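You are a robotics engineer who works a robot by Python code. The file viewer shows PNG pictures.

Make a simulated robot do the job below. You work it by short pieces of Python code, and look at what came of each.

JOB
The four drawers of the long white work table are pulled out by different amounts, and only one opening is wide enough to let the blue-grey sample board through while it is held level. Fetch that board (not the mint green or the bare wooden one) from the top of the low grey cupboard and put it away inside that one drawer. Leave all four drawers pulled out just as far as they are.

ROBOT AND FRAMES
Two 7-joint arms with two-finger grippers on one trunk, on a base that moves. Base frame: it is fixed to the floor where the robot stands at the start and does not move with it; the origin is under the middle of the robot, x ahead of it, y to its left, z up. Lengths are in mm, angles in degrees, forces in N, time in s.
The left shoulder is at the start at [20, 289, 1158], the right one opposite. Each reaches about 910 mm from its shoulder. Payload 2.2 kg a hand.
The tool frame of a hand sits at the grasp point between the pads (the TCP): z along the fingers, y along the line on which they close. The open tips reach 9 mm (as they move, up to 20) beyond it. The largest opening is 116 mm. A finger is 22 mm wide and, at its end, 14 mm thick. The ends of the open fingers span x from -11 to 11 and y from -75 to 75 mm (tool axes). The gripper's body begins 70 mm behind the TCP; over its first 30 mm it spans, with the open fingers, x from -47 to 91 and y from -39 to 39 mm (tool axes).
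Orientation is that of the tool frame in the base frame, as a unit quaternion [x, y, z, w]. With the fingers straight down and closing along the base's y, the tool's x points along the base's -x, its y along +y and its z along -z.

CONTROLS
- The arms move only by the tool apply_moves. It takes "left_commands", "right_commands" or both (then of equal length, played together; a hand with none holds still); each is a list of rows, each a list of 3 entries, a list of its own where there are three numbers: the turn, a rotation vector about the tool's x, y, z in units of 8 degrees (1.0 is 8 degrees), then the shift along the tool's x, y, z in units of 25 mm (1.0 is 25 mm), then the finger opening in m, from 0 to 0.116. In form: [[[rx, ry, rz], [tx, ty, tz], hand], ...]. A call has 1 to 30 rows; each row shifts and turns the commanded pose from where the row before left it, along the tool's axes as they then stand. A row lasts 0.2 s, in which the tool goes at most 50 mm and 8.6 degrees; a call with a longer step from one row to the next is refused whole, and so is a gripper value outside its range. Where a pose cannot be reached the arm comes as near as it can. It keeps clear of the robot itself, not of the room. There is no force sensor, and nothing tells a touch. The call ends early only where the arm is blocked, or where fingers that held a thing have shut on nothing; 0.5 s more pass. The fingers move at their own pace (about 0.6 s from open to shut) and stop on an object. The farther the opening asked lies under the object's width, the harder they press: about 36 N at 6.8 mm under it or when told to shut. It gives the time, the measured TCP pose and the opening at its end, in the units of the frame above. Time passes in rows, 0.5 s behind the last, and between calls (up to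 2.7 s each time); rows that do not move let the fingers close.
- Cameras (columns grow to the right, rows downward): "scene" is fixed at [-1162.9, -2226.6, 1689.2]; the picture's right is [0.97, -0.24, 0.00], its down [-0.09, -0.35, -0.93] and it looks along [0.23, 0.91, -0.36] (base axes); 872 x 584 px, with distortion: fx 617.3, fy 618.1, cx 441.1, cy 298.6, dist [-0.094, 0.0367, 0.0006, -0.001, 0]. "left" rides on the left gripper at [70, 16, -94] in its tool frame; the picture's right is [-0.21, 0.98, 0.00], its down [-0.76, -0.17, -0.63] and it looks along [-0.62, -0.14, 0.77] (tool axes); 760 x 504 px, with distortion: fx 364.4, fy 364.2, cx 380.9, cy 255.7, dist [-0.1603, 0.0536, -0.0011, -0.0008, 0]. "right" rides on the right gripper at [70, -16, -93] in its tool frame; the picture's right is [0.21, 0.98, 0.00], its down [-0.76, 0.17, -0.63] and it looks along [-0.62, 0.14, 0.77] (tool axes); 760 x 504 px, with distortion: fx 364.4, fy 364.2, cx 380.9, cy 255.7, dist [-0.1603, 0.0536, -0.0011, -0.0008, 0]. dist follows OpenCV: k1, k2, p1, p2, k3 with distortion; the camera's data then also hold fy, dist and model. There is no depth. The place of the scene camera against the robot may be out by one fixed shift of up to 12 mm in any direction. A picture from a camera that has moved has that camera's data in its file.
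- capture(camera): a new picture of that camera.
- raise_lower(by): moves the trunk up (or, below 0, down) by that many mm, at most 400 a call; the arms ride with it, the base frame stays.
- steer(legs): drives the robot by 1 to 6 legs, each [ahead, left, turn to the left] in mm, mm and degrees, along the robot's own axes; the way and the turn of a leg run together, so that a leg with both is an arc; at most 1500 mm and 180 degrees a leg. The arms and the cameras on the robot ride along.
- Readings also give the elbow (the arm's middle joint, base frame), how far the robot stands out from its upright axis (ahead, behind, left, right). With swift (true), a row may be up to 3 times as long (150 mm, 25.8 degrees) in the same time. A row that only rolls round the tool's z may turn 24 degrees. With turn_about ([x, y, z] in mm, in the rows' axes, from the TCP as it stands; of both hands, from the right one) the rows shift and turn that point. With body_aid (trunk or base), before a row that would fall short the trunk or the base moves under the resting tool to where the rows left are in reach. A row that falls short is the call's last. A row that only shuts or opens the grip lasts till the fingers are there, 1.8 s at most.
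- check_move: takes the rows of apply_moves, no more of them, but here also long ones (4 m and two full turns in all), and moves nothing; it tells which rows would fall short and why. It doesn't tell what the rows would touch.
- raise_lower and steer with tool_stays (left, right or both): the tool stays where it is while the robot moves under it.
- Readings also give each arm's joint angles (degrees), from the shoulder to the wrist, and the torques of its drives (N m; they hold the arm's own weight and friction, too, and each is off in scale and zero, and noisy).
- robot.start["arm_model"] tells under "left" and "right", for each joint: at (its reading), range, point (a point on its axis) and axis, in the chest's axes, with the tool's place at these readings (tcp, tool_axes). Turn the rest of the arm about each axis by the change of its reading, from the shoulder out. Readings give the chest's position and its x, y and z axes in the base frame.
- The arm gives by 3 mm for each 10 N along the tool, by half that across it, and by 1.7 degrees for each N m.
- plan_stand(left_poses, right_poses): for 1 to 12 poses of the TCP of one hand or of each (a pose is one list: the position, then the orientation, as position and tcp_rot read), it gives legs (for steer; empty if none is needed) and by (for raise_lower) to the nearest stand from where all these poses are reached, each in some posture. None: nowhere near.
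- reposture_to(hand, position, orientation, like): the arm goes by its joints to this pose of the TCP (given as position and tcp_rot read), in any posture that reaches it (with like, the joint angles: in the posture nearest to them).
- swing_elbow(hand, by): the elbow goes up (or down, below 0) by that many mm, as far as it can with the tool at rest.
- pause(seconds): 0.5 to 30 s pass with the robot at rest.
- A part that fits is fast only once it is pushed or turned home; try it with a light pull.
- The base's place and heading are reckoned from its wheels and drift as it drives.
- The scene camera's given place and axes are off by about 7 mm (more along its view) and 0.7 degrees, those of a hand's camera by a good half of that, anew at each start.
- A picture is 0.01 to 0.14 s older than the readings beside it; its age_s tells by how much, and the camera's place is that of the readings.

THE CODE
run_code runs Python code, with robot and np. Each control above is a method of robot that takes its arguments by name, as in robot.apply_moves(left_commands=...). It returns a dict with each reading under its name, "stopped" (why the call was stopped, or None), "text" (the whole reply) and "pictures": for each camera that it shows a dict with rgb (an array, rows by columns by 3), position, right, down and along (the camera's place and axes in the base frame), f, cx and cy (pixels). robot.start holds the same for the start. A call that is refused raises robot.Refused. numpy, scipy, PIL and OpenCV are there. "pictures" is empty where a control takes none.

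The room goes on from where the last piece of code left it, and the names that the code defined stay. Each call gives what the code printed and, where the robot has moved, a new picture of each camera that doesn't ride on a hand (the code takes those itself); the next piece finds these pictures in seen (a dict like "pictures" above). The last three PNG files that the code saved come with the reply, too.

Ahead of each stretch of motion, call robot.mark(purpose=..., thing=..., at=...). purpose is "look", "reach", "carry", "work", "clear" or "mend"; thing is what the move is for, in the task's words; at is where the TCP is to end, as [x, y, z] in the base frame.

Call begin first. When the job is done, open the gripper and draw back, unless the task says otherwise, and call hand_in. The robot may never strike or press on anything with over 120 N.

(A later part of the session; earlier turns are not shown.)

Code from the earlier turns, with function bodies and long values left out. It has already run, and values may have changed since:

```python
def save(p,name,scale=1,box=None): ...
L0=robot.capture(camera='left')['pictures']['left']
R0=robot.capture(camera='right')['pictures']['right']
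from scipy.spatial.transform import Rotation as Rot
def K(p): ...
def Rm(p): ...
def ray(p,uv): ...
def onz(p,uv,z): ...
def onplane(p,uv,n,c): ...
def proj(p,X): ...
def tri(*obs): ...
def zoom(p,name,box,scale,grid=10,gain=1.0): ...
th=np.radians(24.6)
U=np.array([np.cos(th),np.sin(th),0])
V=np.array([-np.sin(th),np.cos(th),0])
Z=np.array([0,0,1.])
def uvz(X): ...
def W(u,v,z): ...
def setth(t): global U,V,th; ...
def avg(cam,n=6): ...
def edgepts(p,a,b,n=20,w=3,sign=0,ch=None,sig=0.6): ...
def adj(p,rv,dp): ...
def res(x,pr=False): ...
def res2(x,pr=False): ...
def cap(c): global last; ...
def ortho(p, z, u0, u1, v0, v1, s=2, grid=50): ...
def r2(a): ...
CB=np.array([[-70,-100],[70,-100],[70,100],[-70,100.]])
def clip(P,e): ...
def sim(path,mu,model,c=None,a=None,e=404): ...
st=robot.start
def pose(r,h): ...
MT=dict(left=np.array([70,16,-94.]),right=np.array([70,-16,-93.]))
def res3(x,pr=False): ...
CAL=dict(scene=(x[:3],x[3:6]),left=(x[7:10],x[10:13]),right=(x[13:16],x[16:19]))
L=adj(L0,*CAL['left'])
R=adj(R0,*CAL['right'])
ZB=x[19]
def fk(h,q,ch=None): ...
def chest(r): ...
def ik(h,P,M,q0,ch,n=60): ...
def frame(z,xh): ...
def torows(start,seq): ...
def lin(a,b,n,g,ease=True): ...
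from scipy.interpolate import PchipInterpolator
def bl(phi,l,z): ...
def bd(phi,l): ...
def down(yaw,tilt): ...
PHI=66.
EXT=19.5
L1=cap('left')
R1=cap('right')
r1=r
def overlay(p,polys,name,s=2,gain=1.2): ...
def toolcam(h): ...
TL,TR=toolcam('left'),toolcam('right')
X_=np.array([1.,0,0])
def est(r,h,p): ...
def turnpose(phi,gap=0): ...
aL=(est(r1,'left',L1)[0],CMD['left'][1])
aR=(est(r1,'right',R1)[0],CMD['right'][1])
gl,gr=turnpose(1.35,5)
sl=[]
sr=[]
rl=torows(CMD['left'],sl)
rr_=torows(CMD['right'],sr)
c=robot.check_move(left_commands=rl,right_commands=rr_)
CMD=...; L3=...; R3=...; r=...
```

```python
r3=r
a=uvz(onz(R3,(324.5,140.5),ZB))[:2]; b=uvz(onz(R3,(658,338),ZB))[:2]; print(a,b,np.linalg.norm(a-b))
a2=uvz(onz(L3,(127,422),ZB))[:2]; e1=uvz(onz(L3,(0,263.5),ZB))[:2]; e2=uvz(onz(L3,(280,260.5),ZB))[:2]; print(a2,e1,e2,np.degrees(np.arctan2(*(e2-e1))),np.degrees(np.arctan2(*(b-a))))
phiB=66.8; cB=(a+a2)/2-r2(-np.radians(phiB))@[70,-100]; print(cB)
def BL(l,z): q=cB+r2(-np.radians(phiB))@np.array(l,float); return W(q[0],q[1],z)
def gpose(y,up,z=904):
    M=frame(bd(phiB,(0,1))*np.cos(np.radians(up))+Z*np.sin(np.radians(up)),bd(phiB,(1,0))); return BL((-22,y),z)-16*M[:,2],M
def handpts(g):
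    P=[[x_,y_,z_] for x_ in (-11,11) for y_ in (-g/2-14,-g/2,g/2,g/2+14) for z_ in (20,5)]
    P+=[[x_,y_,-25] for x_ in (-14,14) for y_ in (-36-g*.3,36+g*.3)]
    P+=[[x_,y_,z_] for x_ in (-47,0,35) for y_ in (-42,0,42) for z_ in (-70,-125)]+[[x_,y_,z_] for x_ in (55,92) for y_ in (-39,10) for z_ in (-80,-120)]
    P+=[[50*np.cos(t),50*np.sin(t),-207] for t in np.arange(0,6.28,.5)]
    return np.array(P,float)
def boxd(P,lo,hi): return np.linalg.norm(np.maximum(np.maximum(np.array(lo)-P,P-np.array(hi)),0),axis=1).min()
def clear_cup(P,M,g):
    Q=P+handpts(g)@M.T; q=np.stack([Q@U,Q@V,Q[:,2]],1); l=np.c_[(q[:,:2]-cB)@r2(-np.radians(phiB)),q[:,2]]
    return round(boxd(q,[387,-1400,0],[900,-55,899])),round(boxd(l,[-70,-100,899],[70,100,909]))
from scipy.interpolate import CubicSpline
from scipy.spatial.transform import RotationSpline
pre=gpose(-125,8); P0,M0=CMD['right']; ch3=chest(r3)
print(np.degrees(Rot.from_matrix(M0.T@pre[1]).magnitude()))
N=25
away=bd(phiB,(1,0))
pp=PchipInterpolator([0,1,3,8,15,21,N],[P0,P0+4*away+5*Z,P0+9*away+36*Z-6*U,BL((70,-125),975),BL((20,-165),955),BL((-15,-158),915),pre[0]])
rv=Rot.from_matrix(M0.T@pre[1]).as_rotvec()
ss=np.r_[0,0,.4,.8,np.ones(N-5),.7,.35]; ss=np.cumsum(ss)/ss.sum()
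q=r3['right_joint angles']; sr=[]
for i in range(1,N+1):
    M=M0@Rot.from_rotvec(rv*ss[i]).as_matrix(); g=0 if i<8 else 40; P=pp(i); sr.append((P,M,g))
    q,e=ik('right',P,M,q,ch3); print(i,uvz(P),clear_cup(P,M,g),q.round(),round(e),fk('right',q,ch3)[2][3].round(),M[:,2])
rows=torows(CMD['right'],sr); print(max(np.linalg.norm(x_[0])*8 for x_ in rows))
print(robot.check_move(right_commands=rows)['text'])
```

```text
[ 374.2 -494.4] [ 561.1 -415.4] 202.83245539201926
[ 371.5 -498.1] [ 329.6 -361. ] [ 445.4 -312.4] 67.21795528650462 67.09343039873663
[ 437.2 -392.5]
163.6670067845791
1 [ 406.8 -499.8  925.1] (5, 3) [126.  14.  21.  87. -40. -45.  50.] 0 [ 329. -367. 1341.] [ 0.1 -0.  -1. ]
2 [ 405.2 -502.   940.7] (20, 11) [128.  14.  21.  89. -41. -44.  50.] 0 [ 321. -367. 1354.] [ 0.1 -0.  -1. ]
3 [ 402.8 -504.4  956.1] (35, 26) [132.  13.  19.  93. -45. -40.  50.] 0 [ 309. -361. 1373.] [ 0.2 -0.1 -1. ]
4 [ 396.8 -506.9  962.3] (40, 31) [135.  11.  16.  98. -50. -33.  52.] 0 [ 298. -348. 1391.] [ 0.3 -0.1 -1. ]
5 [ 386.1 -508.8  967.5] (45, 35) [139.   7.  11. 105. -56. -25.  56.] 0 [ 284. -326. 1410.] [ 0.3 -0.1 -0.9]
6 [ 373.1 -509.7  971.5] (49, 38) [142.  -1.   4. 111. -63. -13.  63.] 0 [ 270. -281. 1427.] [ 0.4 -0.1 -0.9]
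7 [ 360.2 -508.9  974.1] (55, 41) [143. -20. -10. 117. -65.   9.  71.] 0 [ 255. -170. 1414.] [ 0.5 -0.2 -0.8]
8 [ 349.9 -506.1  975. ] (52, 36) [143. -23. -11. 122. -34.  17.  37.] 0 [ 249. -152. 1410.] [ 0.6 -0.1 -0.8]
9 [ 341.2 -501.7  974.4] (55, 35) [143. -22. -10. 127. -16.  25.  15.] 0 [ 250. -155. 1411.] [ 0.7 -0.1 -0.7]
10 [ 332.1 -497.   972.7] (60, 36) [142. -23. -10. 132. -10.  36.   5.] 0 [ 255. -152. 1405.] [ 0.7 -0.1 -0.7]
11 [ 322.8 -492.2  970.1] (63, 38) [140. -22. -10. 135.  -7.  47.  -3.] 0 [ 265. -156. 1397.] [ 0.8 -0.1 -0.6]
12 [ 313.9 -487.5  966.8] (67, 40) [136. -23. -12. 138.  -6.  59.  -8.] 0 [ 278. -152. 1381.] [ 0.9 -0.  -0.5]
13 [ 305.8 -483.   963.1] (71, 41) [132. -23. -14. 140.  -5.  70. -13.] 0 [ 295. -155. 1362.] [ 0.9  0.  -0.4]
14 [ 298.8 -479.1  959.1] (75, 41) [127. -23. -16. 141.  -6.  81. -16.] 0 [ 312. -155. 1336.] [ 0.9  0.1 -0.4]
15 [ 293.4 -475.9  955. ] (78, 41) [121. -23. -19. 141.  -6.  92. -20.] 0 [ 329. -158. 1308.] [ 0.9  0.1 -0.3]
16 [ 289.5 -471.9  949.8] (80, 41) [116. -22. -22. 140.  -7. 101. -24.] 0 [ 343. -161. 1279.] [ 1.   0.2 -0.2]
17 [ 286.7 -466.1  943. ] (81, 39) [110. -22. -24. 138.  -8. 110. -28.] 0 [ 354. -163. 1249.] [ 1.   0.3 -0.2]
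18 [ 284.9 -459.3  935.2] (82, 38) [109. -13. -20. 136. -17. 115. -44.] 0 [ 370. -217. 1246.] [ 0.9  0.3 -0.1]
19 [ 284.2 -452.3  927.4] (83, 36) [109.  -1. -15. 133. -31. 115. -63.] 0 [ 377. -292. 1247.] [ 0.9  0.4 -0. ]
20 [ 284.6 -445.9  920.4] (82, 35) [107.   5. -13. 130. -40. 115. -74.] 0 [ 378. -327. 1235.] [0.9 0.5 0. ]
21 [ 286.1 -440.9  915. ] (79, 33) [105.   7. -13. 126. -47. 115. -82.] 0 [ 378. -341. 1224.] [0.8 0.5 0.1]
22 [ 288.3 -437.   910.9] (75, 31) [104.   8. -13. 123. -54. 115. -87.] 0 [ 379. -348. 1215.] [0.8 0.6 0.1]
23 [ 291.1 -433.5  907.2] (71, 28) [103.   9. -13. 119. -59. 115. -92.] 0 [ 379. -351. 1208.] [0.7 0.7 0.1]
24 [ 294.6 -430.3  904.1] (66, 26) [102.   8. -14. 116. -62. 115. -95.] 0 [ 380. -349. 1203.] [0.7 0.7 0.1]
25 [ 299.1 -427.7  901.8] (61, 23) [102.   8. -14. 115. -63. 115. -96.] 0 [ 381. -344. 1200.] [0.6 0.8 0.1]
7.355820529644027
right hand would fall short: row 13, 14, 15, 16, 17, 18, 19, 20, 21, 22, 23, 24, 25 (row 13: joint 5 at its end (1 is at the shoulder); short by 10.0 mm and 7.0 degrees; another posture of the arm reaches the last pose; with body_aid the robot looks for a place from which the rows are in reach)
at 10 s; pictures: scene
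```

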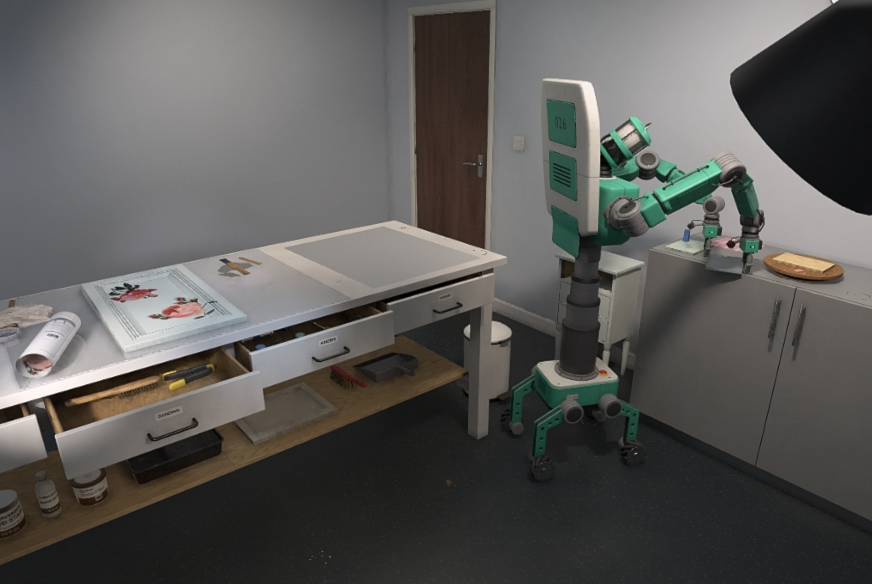

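```python
qg,e=ik('right',*pre,[90,55,45,117,100,-48,62],ch3); print(qg,e)
q0=np.array(r3['right_joint angles'])
ts=np.linspace(0,1,101); Fs=[fk('right',q0+(qg-q0)*t,ch3) for t in ts]
Rs=Rot.from_matrix([f[1] for f in Fs]); d0=(Rs[0].inv()*Rot.from_matrix(M0)).as_rotvec(); d1=(Rs[-1].inv()*Rot.from_matrix(pre[1])).as_rotvec()
Rs=Rs*Rot.from_rotvec(np.outer(1-ts,d0)+np.outer(ts,d1))
arc=np.r_[0,np.cumsum(np.degrees((Rs[:-1].inv()*Rs[1:]).magnitude()))]; print(arc[-1]); print([uvz(f[0]).round().tolist() for f in Fs[::10]])
from scipy.spatial.transform import Slerp
SL=Slerp(arc/arc[-1],Rs)
N=26
pp=PchipInterpolator([0,1,3,8,15,22,N],[P0,P0+4*away+5*Z,P0+9*away+32*Z-5*U,BL((55,-115),962),BL((0,-150),945),BL((-20,-155),910),pre[0]])
ss=np.r_[0,0,.4,.8,np.ones(N-5),.7,.35]; ss=np.minimum(np.cumsum(ss)/ss.sum(),1)
q=q0; sr=[]
for i in range(1,N+1):
    M=SL(ss[i]).as_matrix(); g=0 if i<10 else 40; P=pp(i); sr.append((P,M,g))
    q,e=ik('right',P,M,q,ch3); print(i,P,clear_cup(P,M,g),q.round(),round(e),fk('right',q,ch3)[2][3].round(),(P-207*M[:,2]).round())
rows=torows(CMD['right'],sr); print(max(np.linalg.norm(x_[0])*8 for x_ in rows))
# left: straight up and a little back, out of the way
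PL,ML=CMD['left']; park=(np.array([500,10,1190.]),ML)
pl=PchipInterpolator([0,1,3,7,11,13],[PL,PL-4*away+5*Z,PL-9*away+45*Z,PL*.42+park[0]*.58,PL*.06+park[0]*.94,park[0]])
sl=[(pl(min(i,13)),ML,0 if i<5 else 116) for i in range(1,N+1)]
rl=torows(CMD['left'],sl)
print(robot.check_move(left_commands=rl,right_commands=rows)['text'])
```

```text
[ 87.   62.   39.9 114.6  79.7 -55.6  75.9] 0.020220958157337324
196.81898436656326
[[403.0, -494.0, 923.0], [367.0, -453.0, 888.0], [338.0, -412.0, 868.0], [317.0, -374.0, 863.0], [304.0, -345.0, 869.0], [299.0, -328.0, 880.0], [300.0, -324.0, 894.0], [304.0, -333.0, 906.0], [307.0, -356.0, 912.0], [307.0, -388.0, 911.0], [299.0, -428.0, 902.0]]
1 [ 586.6 -266.8  925.1] (5, 3) [126.  14.  21.  87. -40. -45.  50.] 0 [ 329. -367. 1341.] [ 573. -262. 1132.]
2 [ 586.4 -269.7  939.3] (20, 11) [126.  16.  23.  85. -37. -48.  49.] 0 [ 326. -378. 1342.] [ 579. -271. 1146.]
3 [ 585.9 -272.3  952.1] (32, 25) [125.  19.  25.  82. -33. -54.  49.] 0 [ 324. -392. 1336.] [ 592. -287. 1158.]
4 [ 581.6 -274.5  955.6] (34, 28) [124.  21.  26.  79. -28. -59.  49.] 0 [ 326. -406. 1325.] [ 603. -307. 1159.]
5 [ 571.7 -276.7  958.3] (36, 31) [123.  24.  27.  78. -24. -63.  51.] 0 [ 324. -421. 1317.] [ 606. -327. 1156.]
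6 [ 558.7 -278.6  960.4] (40, 29) [122.  26.  28.  78. -20. -66.  53.] 0 [ 320. -436. 1310.] [ 604. -347. 1150.]
7 [ 545.1 -279.9  961.6] (42, 30) [121.  29.  28.  78. -16. -68.  55.] 0 [ 316. -451. 1303.] [ 600. -366. 1142.]
8 [ 533.5 -280.4  962. ] (45, 31) [120.  31.  28.  79. -12. -70.  58.] 0 [ 312. -465. 1294.] [ 596. -384. 1130.]
9 [ 523.1 -280.1  961.5] (50, 31) [119.  34.  29.  79.  -8. -71.  61.] 0 [ 308. -478. 1285.] [ 590. -400. 1116.]
10 [ 512.3 -279.1  960. ] (42, 27) [118.  36.  29.  80.  -4. -72.  64.] 0 [ 303. -491. 1276.] [ 581. -416. 1099.]
11 [ 501.4 -277.8  957.7] (45, 24) [117.  39.  29.  82.   0. -72.  67.] 0 [ 298. -504. 1266.] [ 570. -429. 1081.]
12 [ 491.1 -276.2  954.9] (49, 21) [116.  41.  29.  84.   4. -72.  70.] 0 [ 291. -516. 1256.] [ 557. -441. 1062.]
13 [ 481.9 -274.5  951.7] (54, 21) [114.  44.  29.  86.   9. -71.  72.] 0 [ 284. -528. 1246.] [ 542. -451. 1042.]
14 [ 474.3 -272.9  948.3] (59, 22) [113.  46.  29.  88.  13. -70.  75.] 0 [ 277. -539. 1235.] [ 526. -459. 1021.]
15 [ 468.9 -271.4  945. ] (60, 24) [111.  48.  29.  89.  17. -70.  77.] 0 [ 270. -549. 1224.] [ 511. -466. 1001.]
16 [ 464.8 -270.2  941. ] (60, 24) [109.  50.  29.  91.  22. -68.  79.] 0 [ 263. -558. 1212.] [ 494. -471.  981.]
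17 [ 461.  -269.   935.9] (60, 21) [107.  52.  30.  93.  26. -67.  81.] 0 [ 256. -567. 1201.] [ 476. -474.  961.]
18 [ 457.6 -267.9  930.1] (61, 20) [105.  54.  30.  95.  31. -66.  82.] 0 [ 248. -574. 1189.] [ 456. -475.  942.]
19 [ 454.7 -266.8  924.1] (62, 22) [102.  56.  31.  97.  36. -64.  83.] 0 [ 241. -581. 1177.] [ 436. -473.  924.]
20 [ 452.4 -265.5  918.5] (65, 24) [100.  58.  32. 100.  42. -62.  83.] 0 [ 233. -588. 1166.] [ 415. -469.  908.]
21 [ 450.9 -264.   913.6] (67, 27) [ 97.  59.  33. 103.  48. -60.  83.] 0 [ 225. -593. 1156.] [ 394. -462.  895.]
22 [ 450.4 -262.2  910. ] (68, 29) [ 94.  61.  35. 105.  54. -59.  83.] 0 [ 217. -598. 1147.] [ 374. -453.  885.]
23 [ 450.9 -260.   907.3] (68, 29) [ 92.  62.  37. 109.  61. -57.  81.] 0 [ 211. -602. 1139.] [ 356. -441.  879.]
24 [ 452.5 -257.1  905. ] (67, 28) [ 89.  63.  39. 112.  69. -56.  79.] 0 [ 205. -604. 1131.] [ 338. -427.  875.]
25 [ 454.9 -253.8  903.1] (65, 26) [ 87.  63.  40. 114.  76. -55.  77.] 0 [ 204. -604. 1125.] [ 328. -415.  874.]
26 [ 458.1 -250.2  901.8] (61, 23) [ 86.  63.  41. 115.  79. -55.  76.] 0 [ 207. -602. 1121.] [ 325. -406.  873.]
8.465329973468066
every row is in reach
at 10 s; pictures: scene
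```

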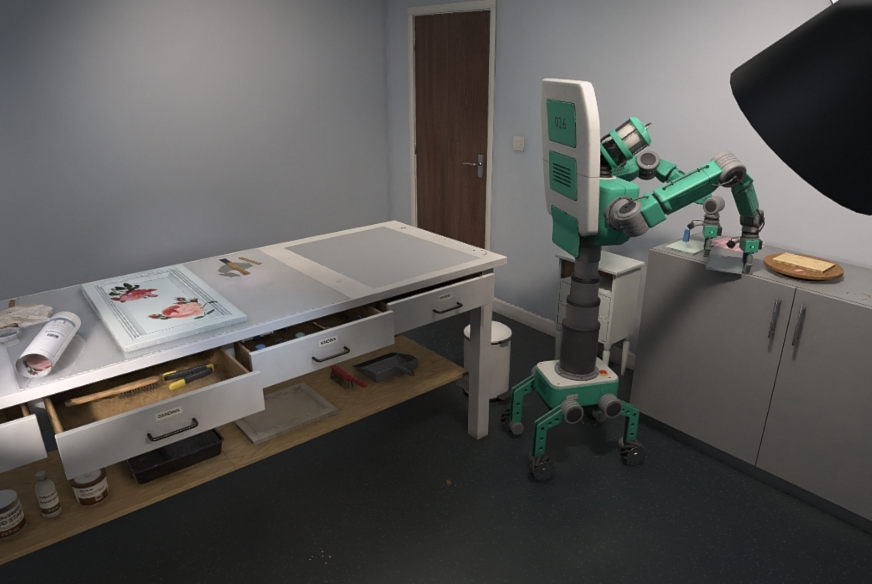

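```python
park=(np.array([520,-42,1190.]),ML)
pl=PchipInterpolator([0,1,3,7,11,13],[PL,PL-4*away+5*Z,PL-8*away+45*Z,PL*.42+park[0]*.58,PL*.06+park[0]*.94,park[0]])
sl=[(pl(min(i,13)),ML,0 if i<5 else 116) for i in range(1,N+1)]
rl=torows(CMD['left'],sl)
c=robot.check_move(left_commands=rl,right_commands=rows); print(c['text'])
if 'every row' in c['text']:
    robot.mark(purpose='reach',thing='blue-grey sample board (its jutting short edge)',at=gpose(-67,8)[0].round().tolist())
    r=robot.apply_moves(left_commands=rl,right_commands=rows); print(r['text'])
    CMD=dict(left=sl[-1][:2],right=sr[-1][:2]); print(CMD['left'][0],CMD['right'][0])
    L4=cap('left');R4=cap('right'); r4=r
    bp=[BL(l,ZB) for l in list(CB)+[CB[0]]]
    overlay(L4,[bp],'a.png');overlay(R4,[bp],'b.png')
```

```text
every row is in reach
time: 16.3
left_position: [520.4, -43.6, 1192.5]
left_tcp_rot: [0.26, 0.966, -0.001, 0.0]
left_grip_width: 114.3
left_joint angles: [130.7, -6.2, 63.0, 58.2, -40.1, -89.4, 24.0]
left_joint torques: [21.54, 5.94, 5.25, -7.09, 0.03, 0.0, -0.04]
left_elbow: [300.8, 219.1, 1381.7]
right_position: [457.0, -250.7, 903.1]
right_tcp_rot: [-0.615, 0.227, -0.259, 0.709]
right_grip_width: 38.4
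right_joint angles: [87.5, 62.3, 39.8, 115.3, 79.9, -55.2, 75.6]
right_joint torques: [14.73, 0.56, 6.92, 2.63, -0.23, -1.06, -0.08]
right_elbow: [207.2, -601.2, 1129.3]
left joints allow a turn about the tool's z of: [200.0, -140.0]
right joints allow a turn about the tool's z of: [90.0, -250.0]
trunk travel left (down, up): [-302.0, 188.0]
robot x, y, heading: [-1.3, 0.3, -0.0]
stands out: [574.0, 293.0, 348.0, 688.0]
chest position: [3.8, -3.2, 1157.4]
chest axes: [[1.0, 0.0, -0.0039], [0.0, 1.0, 0.0032], [0.0039, -0.0032, 1.0]]
[ 520.  -42. 1190.] [ 458.1 -250.2  901.8]
at 16 s; pictures: scene, a.png, b.png
```

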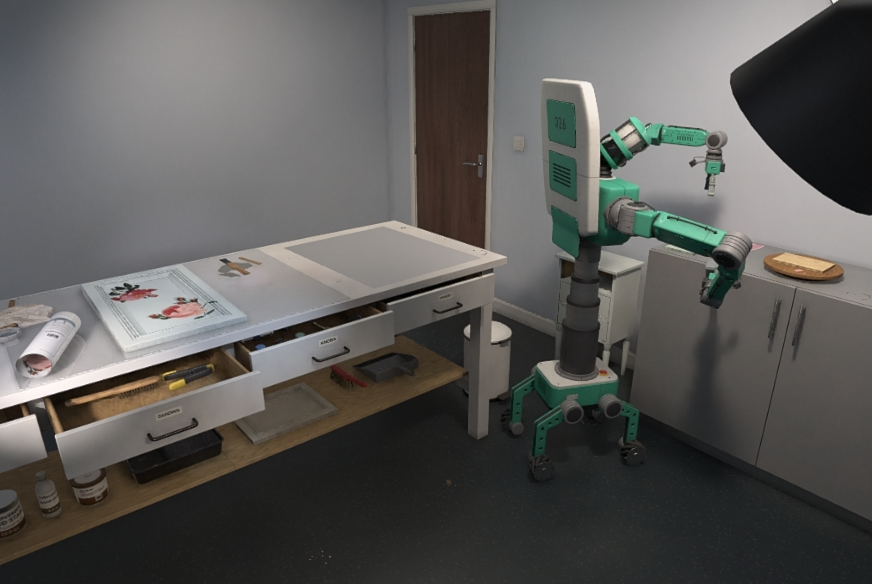

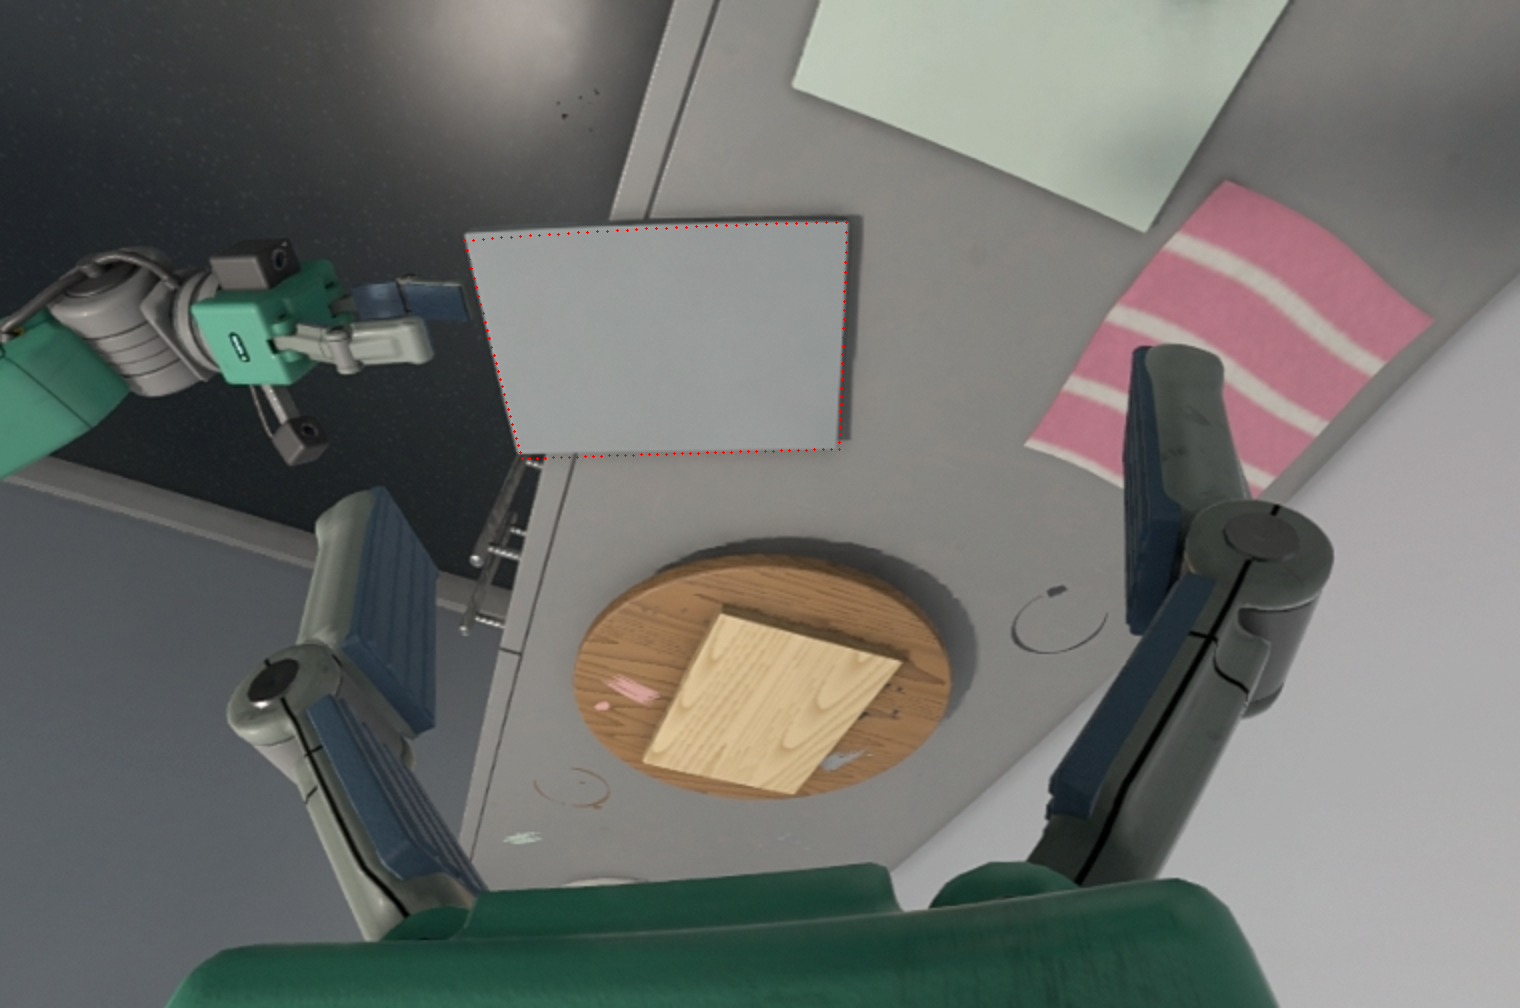

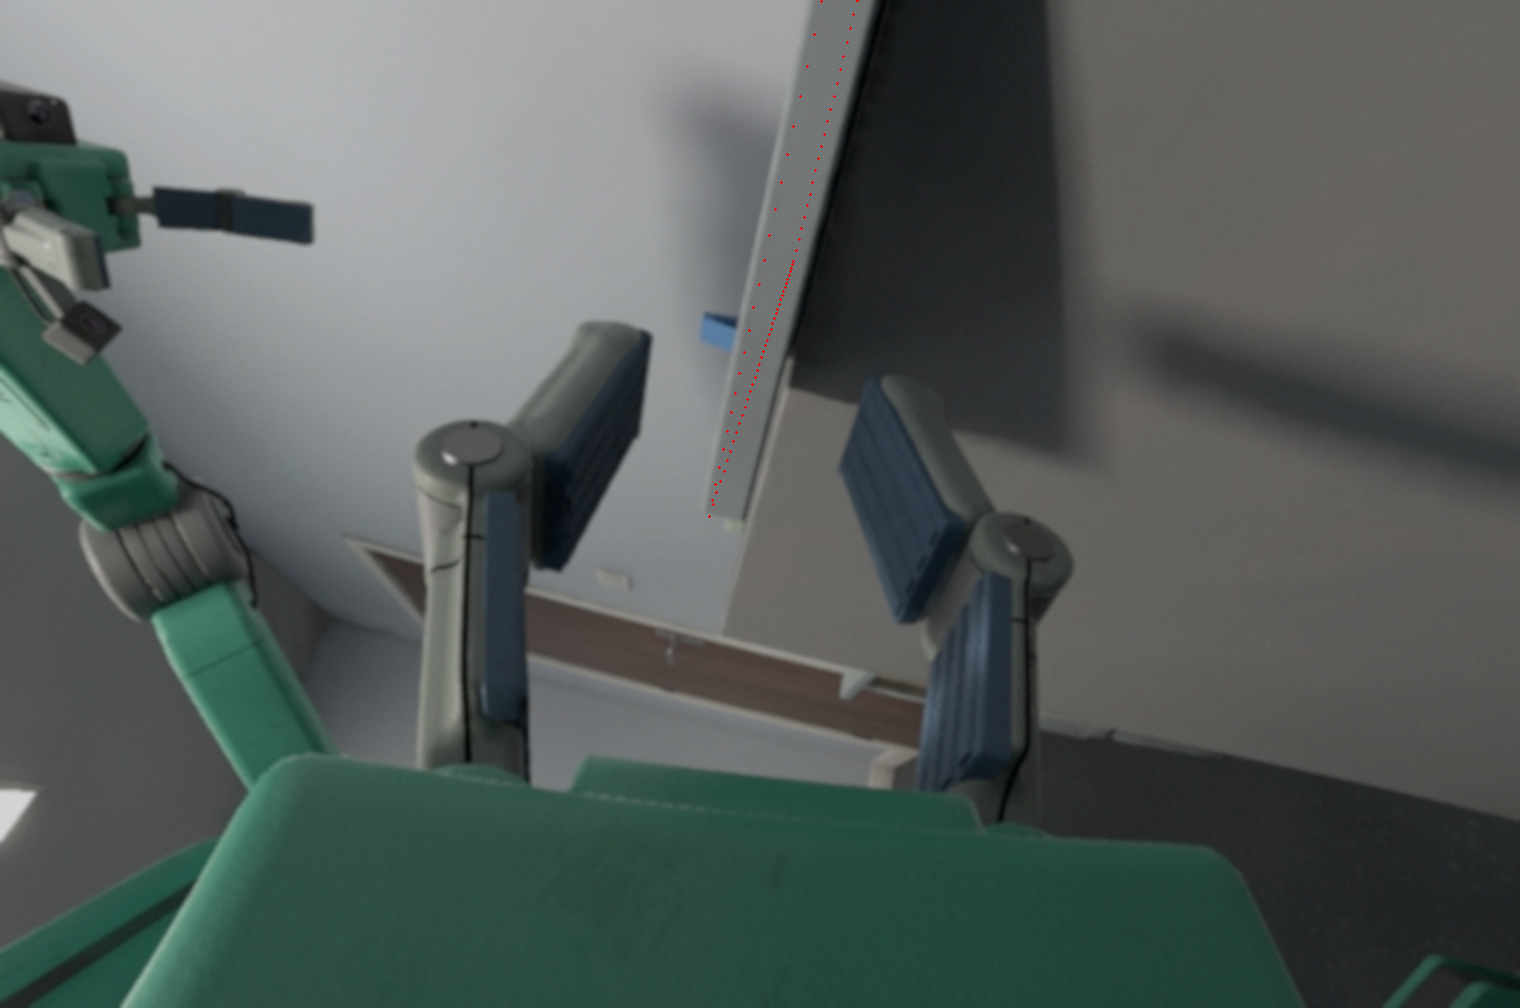

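```python
c4=np.array([uvz(onz(L4,uv,ZB))[:2] for uv in [(232.5,117.5),(260,227.3),(419.5,224),(423.5,110.5)]]); print(c4,c4.mean(0),np.linalg.norm(c4-np.roll(c4,1,0),axis=1))
def cam_at(T,P,M,rgb=None):
    q=dict(T); q['position']=P+M@T['position']
    for k in ('right','down','along'): q[k]=M@T[k]
    if rgb is not None: q['rgb']=rgb
    return q
Rc=cam_at(TR,*CMD['right'],R4['rgb']); n=bd(phiB,(0,1)); cc=BL((0,-100),0)@n
top=edgepts(R4,(400,25),(357,235),6,4); print(top,[onplane(Rc,uv,n,cc)[2].round(1) for uv in top])
print([onplane(Rc,uv,n,cc)[2].round(1) for uv in [(371,259.5),(430,3)]])
print('tips',onplane(TR,(325,166),X_,10.8),onplane(TR,(435,189),X_,10.8),onplane(TR,(320,217),X_,-10.8),onplane(TR,(419,233),X_,-10.8),'pad ends',onplane(TR,(279,285),X_,-10.8),onplane(TR,(448,311),X_,-10.8))
print(est(r4,'right',R4)[0]-CMD['right'][0],np.degrees(Rot.from_matrix(CMD['right'][1].T@pose(r4,'right')[1]).as_rotvec()))
g=gpose(-67,8); print(clear_cup(*g,40))
zoom(R4,'a.png',(300,130,480,290),6,20,1.3)
```

```text
[[ 318.  -364.7]
 [ 371.7 -493.9]
 [ 556.8 -417.1]
 [ 502.  -288.5]] [ 437.2 -391. ] [199.2 139.9 200.4 139.8]
[[400.3  25.1]
 [387.7  69.2]
 [378.4 112.9]
 [369.6 155.3]
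 [364.  196.4]
 [356.1 234.8]] [np.float64(910.8), np.float64(911.9), np.float64(911.8), np.float64(911.7), np.float64(910.4), np.float64(910.3)]
[np.float64(900.5), np.float64(902.8)]
tips [ 10.8 -20.   17.4] [10.8 19.6 16.1] [-10.8 -19.3  17.7] [-10.8  19.9  18.7] pad ends [-10.8 -26.5 -21.4] [-10.8  26.2 -21.6]
[-0.6 -1.   0.2] [ 0.1 -0.1  0.2]
(8, 13)
at 16 s; pictures: a.png
```

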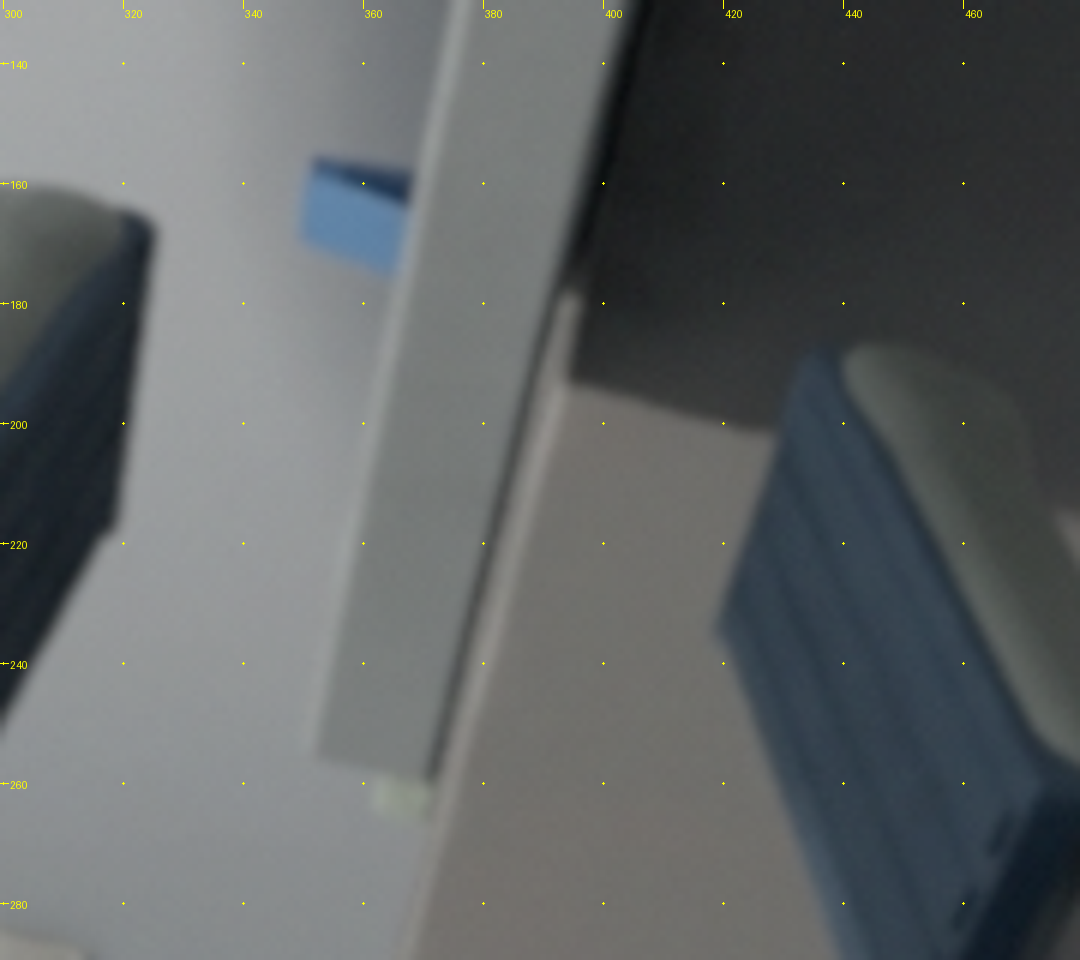

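```python
cB=c4.mean(0); phiB=67.3
g=gpose(-68,8,906)
sr=lin(CMD['right'],g,5,(40,30))+[(*g,16),(*g,0),(*g,0)]
rows=torows(CMD['right'],sr)
robot.mark(purpose='reach',thing='blue-grey sample board (its jutting short edge)',at=g[0].round().tolist())
r=robot.apply_moves(right_commands=rows); print(r['text']); CMD['right']=g; print(g[0])
L5=cap('left');R5=cap('right'); r5=r
bp=[BL(l,ZB) for l in list(CB)+[CB[0]]]
overlay(L5,[bp],'a.png');overlay(R5,[bp],'b.png')
```

```text
time: 19.0
left_position: [520.4, -43.7, 1192.4]
left_tcp_rot: [0.26, 0.966, -0.001, 0.0]
left_grip_width: 114.3
left_joint angles: [130.7, -6.3, 63.0, 58.2, -40.1, -89.4, 24.1]
left_joint torques: [21.44, 7.16, 5.61, -7.29, -0.08, -0.06, -0.13]
left_elbow: [300.8, 219.1, 1381.7]
right_position: [492.9, -205.2, 904.9]
right_tcp_rot: [-0.612, 0.227, -0.263, 0.711]
right_grip_width: 11.9
right_joint angles: [85.3, 54.3, 44.7, 112.3, 88.3, -54.7, 71.4]
right_joint torques: [16.04, 0.0, 7.29, 1.81, -0.35, -1.28, 0.0]
right_elbow: [249.3, -569.9, 1116.2]
right joints allow a turn about the tool's z of: [100.0, -240.0]
trunk travel left (down, up): [-302.0, 188.0]
robot x, y, heading: [-1.3, 0.3, -0.0]
stands out: [574.0, 293.0, 349.0, 658.0]
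chest position: [4.1, -2.9, 1157.4]
chest axes: [[1.0, 0.0, -0.0041], [0.0, 1.0, 0.003], [0.0041, -0.003, 1.0]]
[ 493.9 -204.9  903.8]
at 19 s; pictures: scene, a.png, b.png
```

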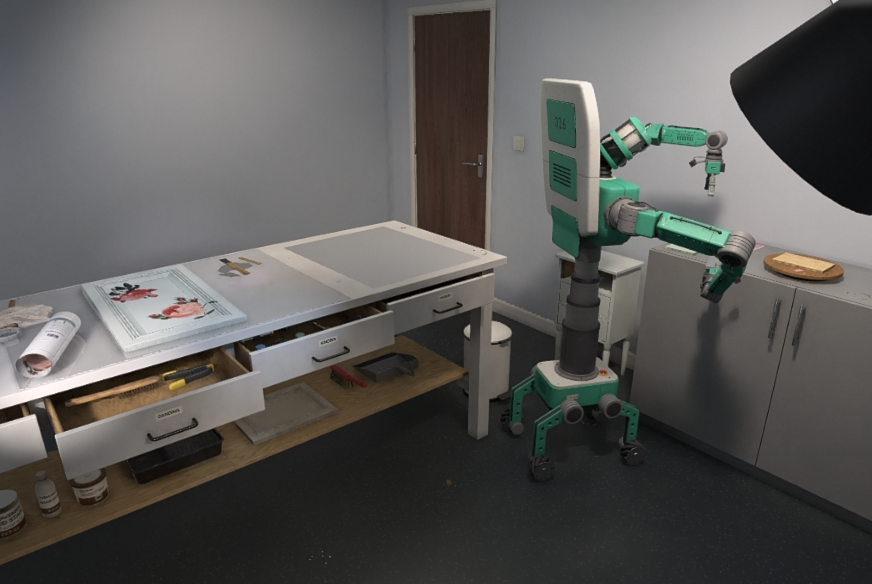

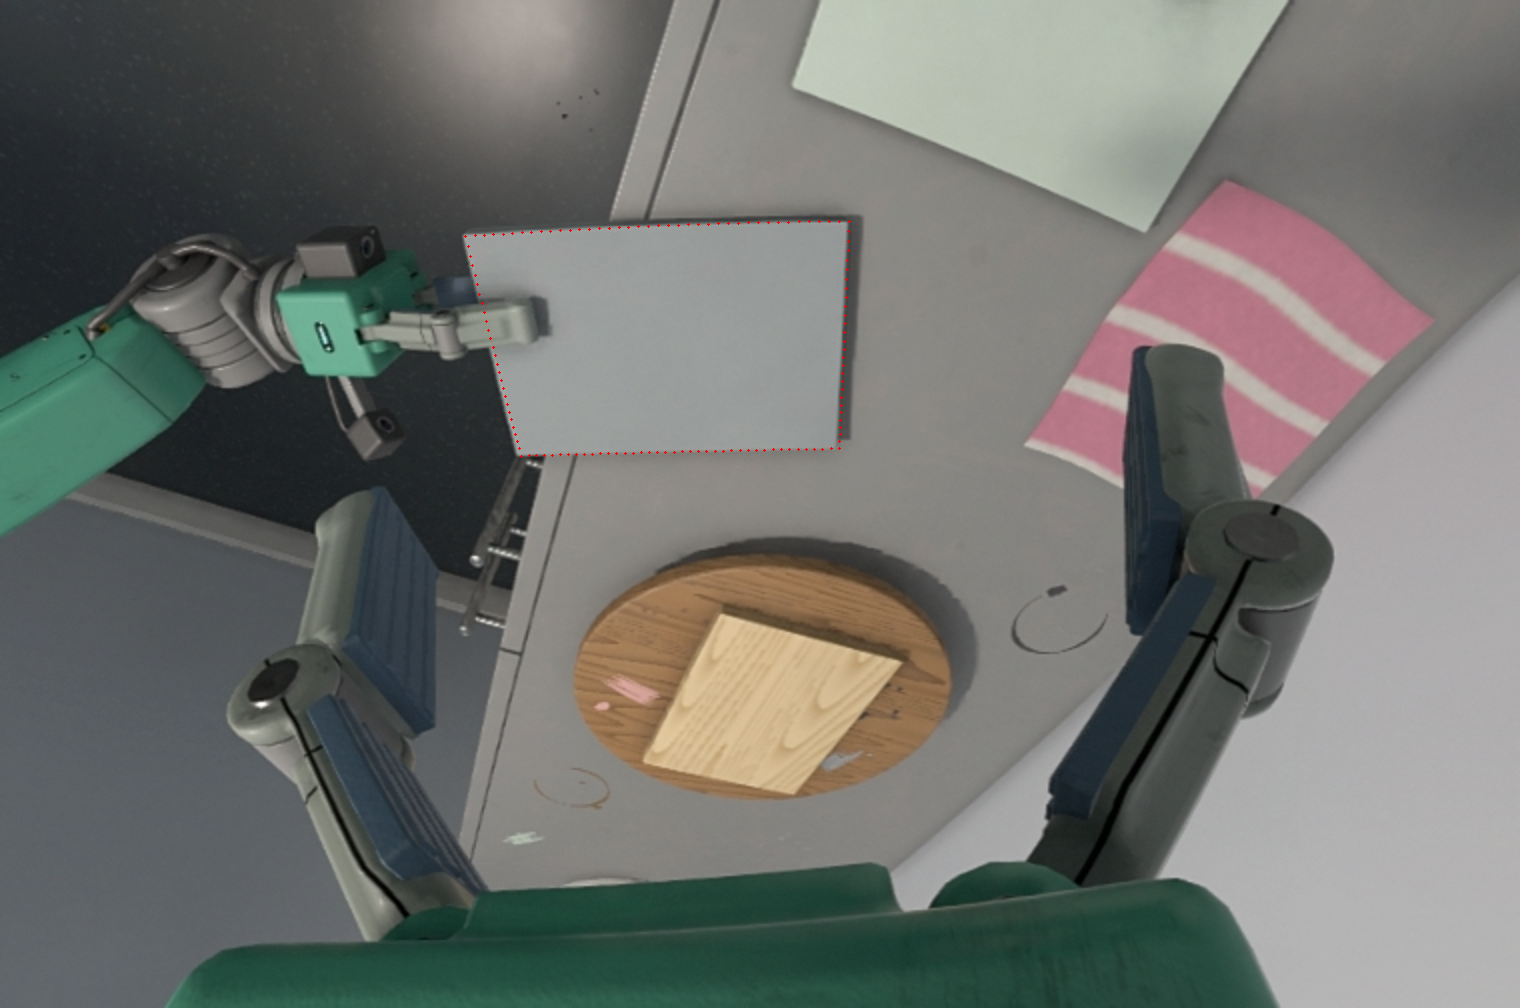

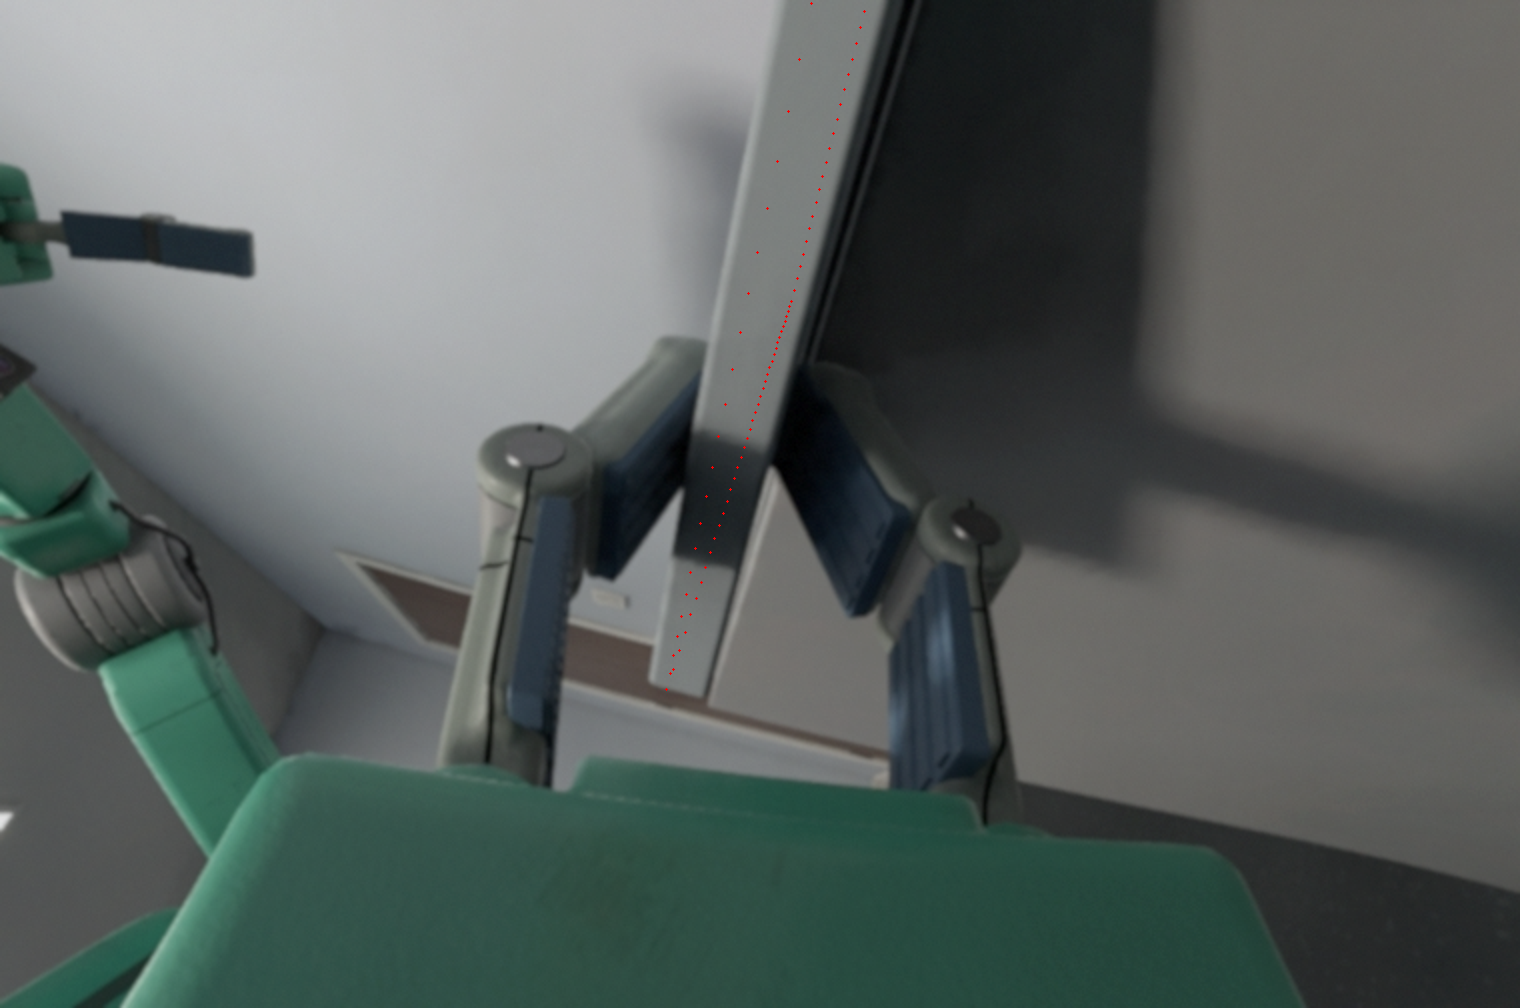

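```python
g2=gpose(-68,8,951)
rows=torows(CMD['right'],lin(CMD['right'],g2,5,0))
robot.mark(purpose='carry',thing='blue-grey sample board',at=gpose(-68,8,1010)[0].round().tolist())
r=robot.apply_moves(right_commands=rows); print(r['text']); CMD['right']=g2; print(g2[0])
L6=cap('left');R6=cap('right'); r6=r
bp=[BL(l,ZB+46) for l in list(CB)+[CB[0]]]
overlay(L6,[bp],'a.png');overlay(R6,[bp],'b.png')
```

```text
time: 20.5
left_position: [520.5, -43.5, 1192.3]
left_tcp_rot: [0.26, 0.966, -0.002, 0.0]
left_grip_width: 114.3
left_joint angles: [130.7, -6.3, 63.0, 58.1, -40.0, -89.5, 24.0]
left_joint torques: [21.9, 5.69, 5.64, -7.7, 0.05, -0.09, -0.11]
left_elbow: [300.8, 219.1, 1381.7]
right_position: [493.2, -205.4, 949.6]
right_tcp_rot: [-0.614, 0.229, -0.261, 0.709]
right_grip_width: 14.7
right_joint angles: [90.7, 58.5, 46.0, 118.1, 90.6, -48.9, 70.7]
right_joint torques: [17.38, 0.1, 8.88, 2.6, -0.57, -1.96, -0.14]
right_elbow: [229.2, -583.1, 1137.6]
right joints allow a turn about the tool's z of: [100.0, -240.0]
trunk travel left (down, up): [-302.0, 188.0]
robot x, y, heading: [-1.3, 0.3, -0.0]
stands out: [574.0, 293.0, 349.0, 673.0]
chest position: [4.0, -4.0, 1156.4]
chest axes: [[1.0, 0.0, -0.0042], [0.0, 1.0, 0.003], [0.0042, -0.003, 1.0]]
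[ 493.9 -204.9  948.8]
at 21 s; pictures: scene, a.png, b.png
```

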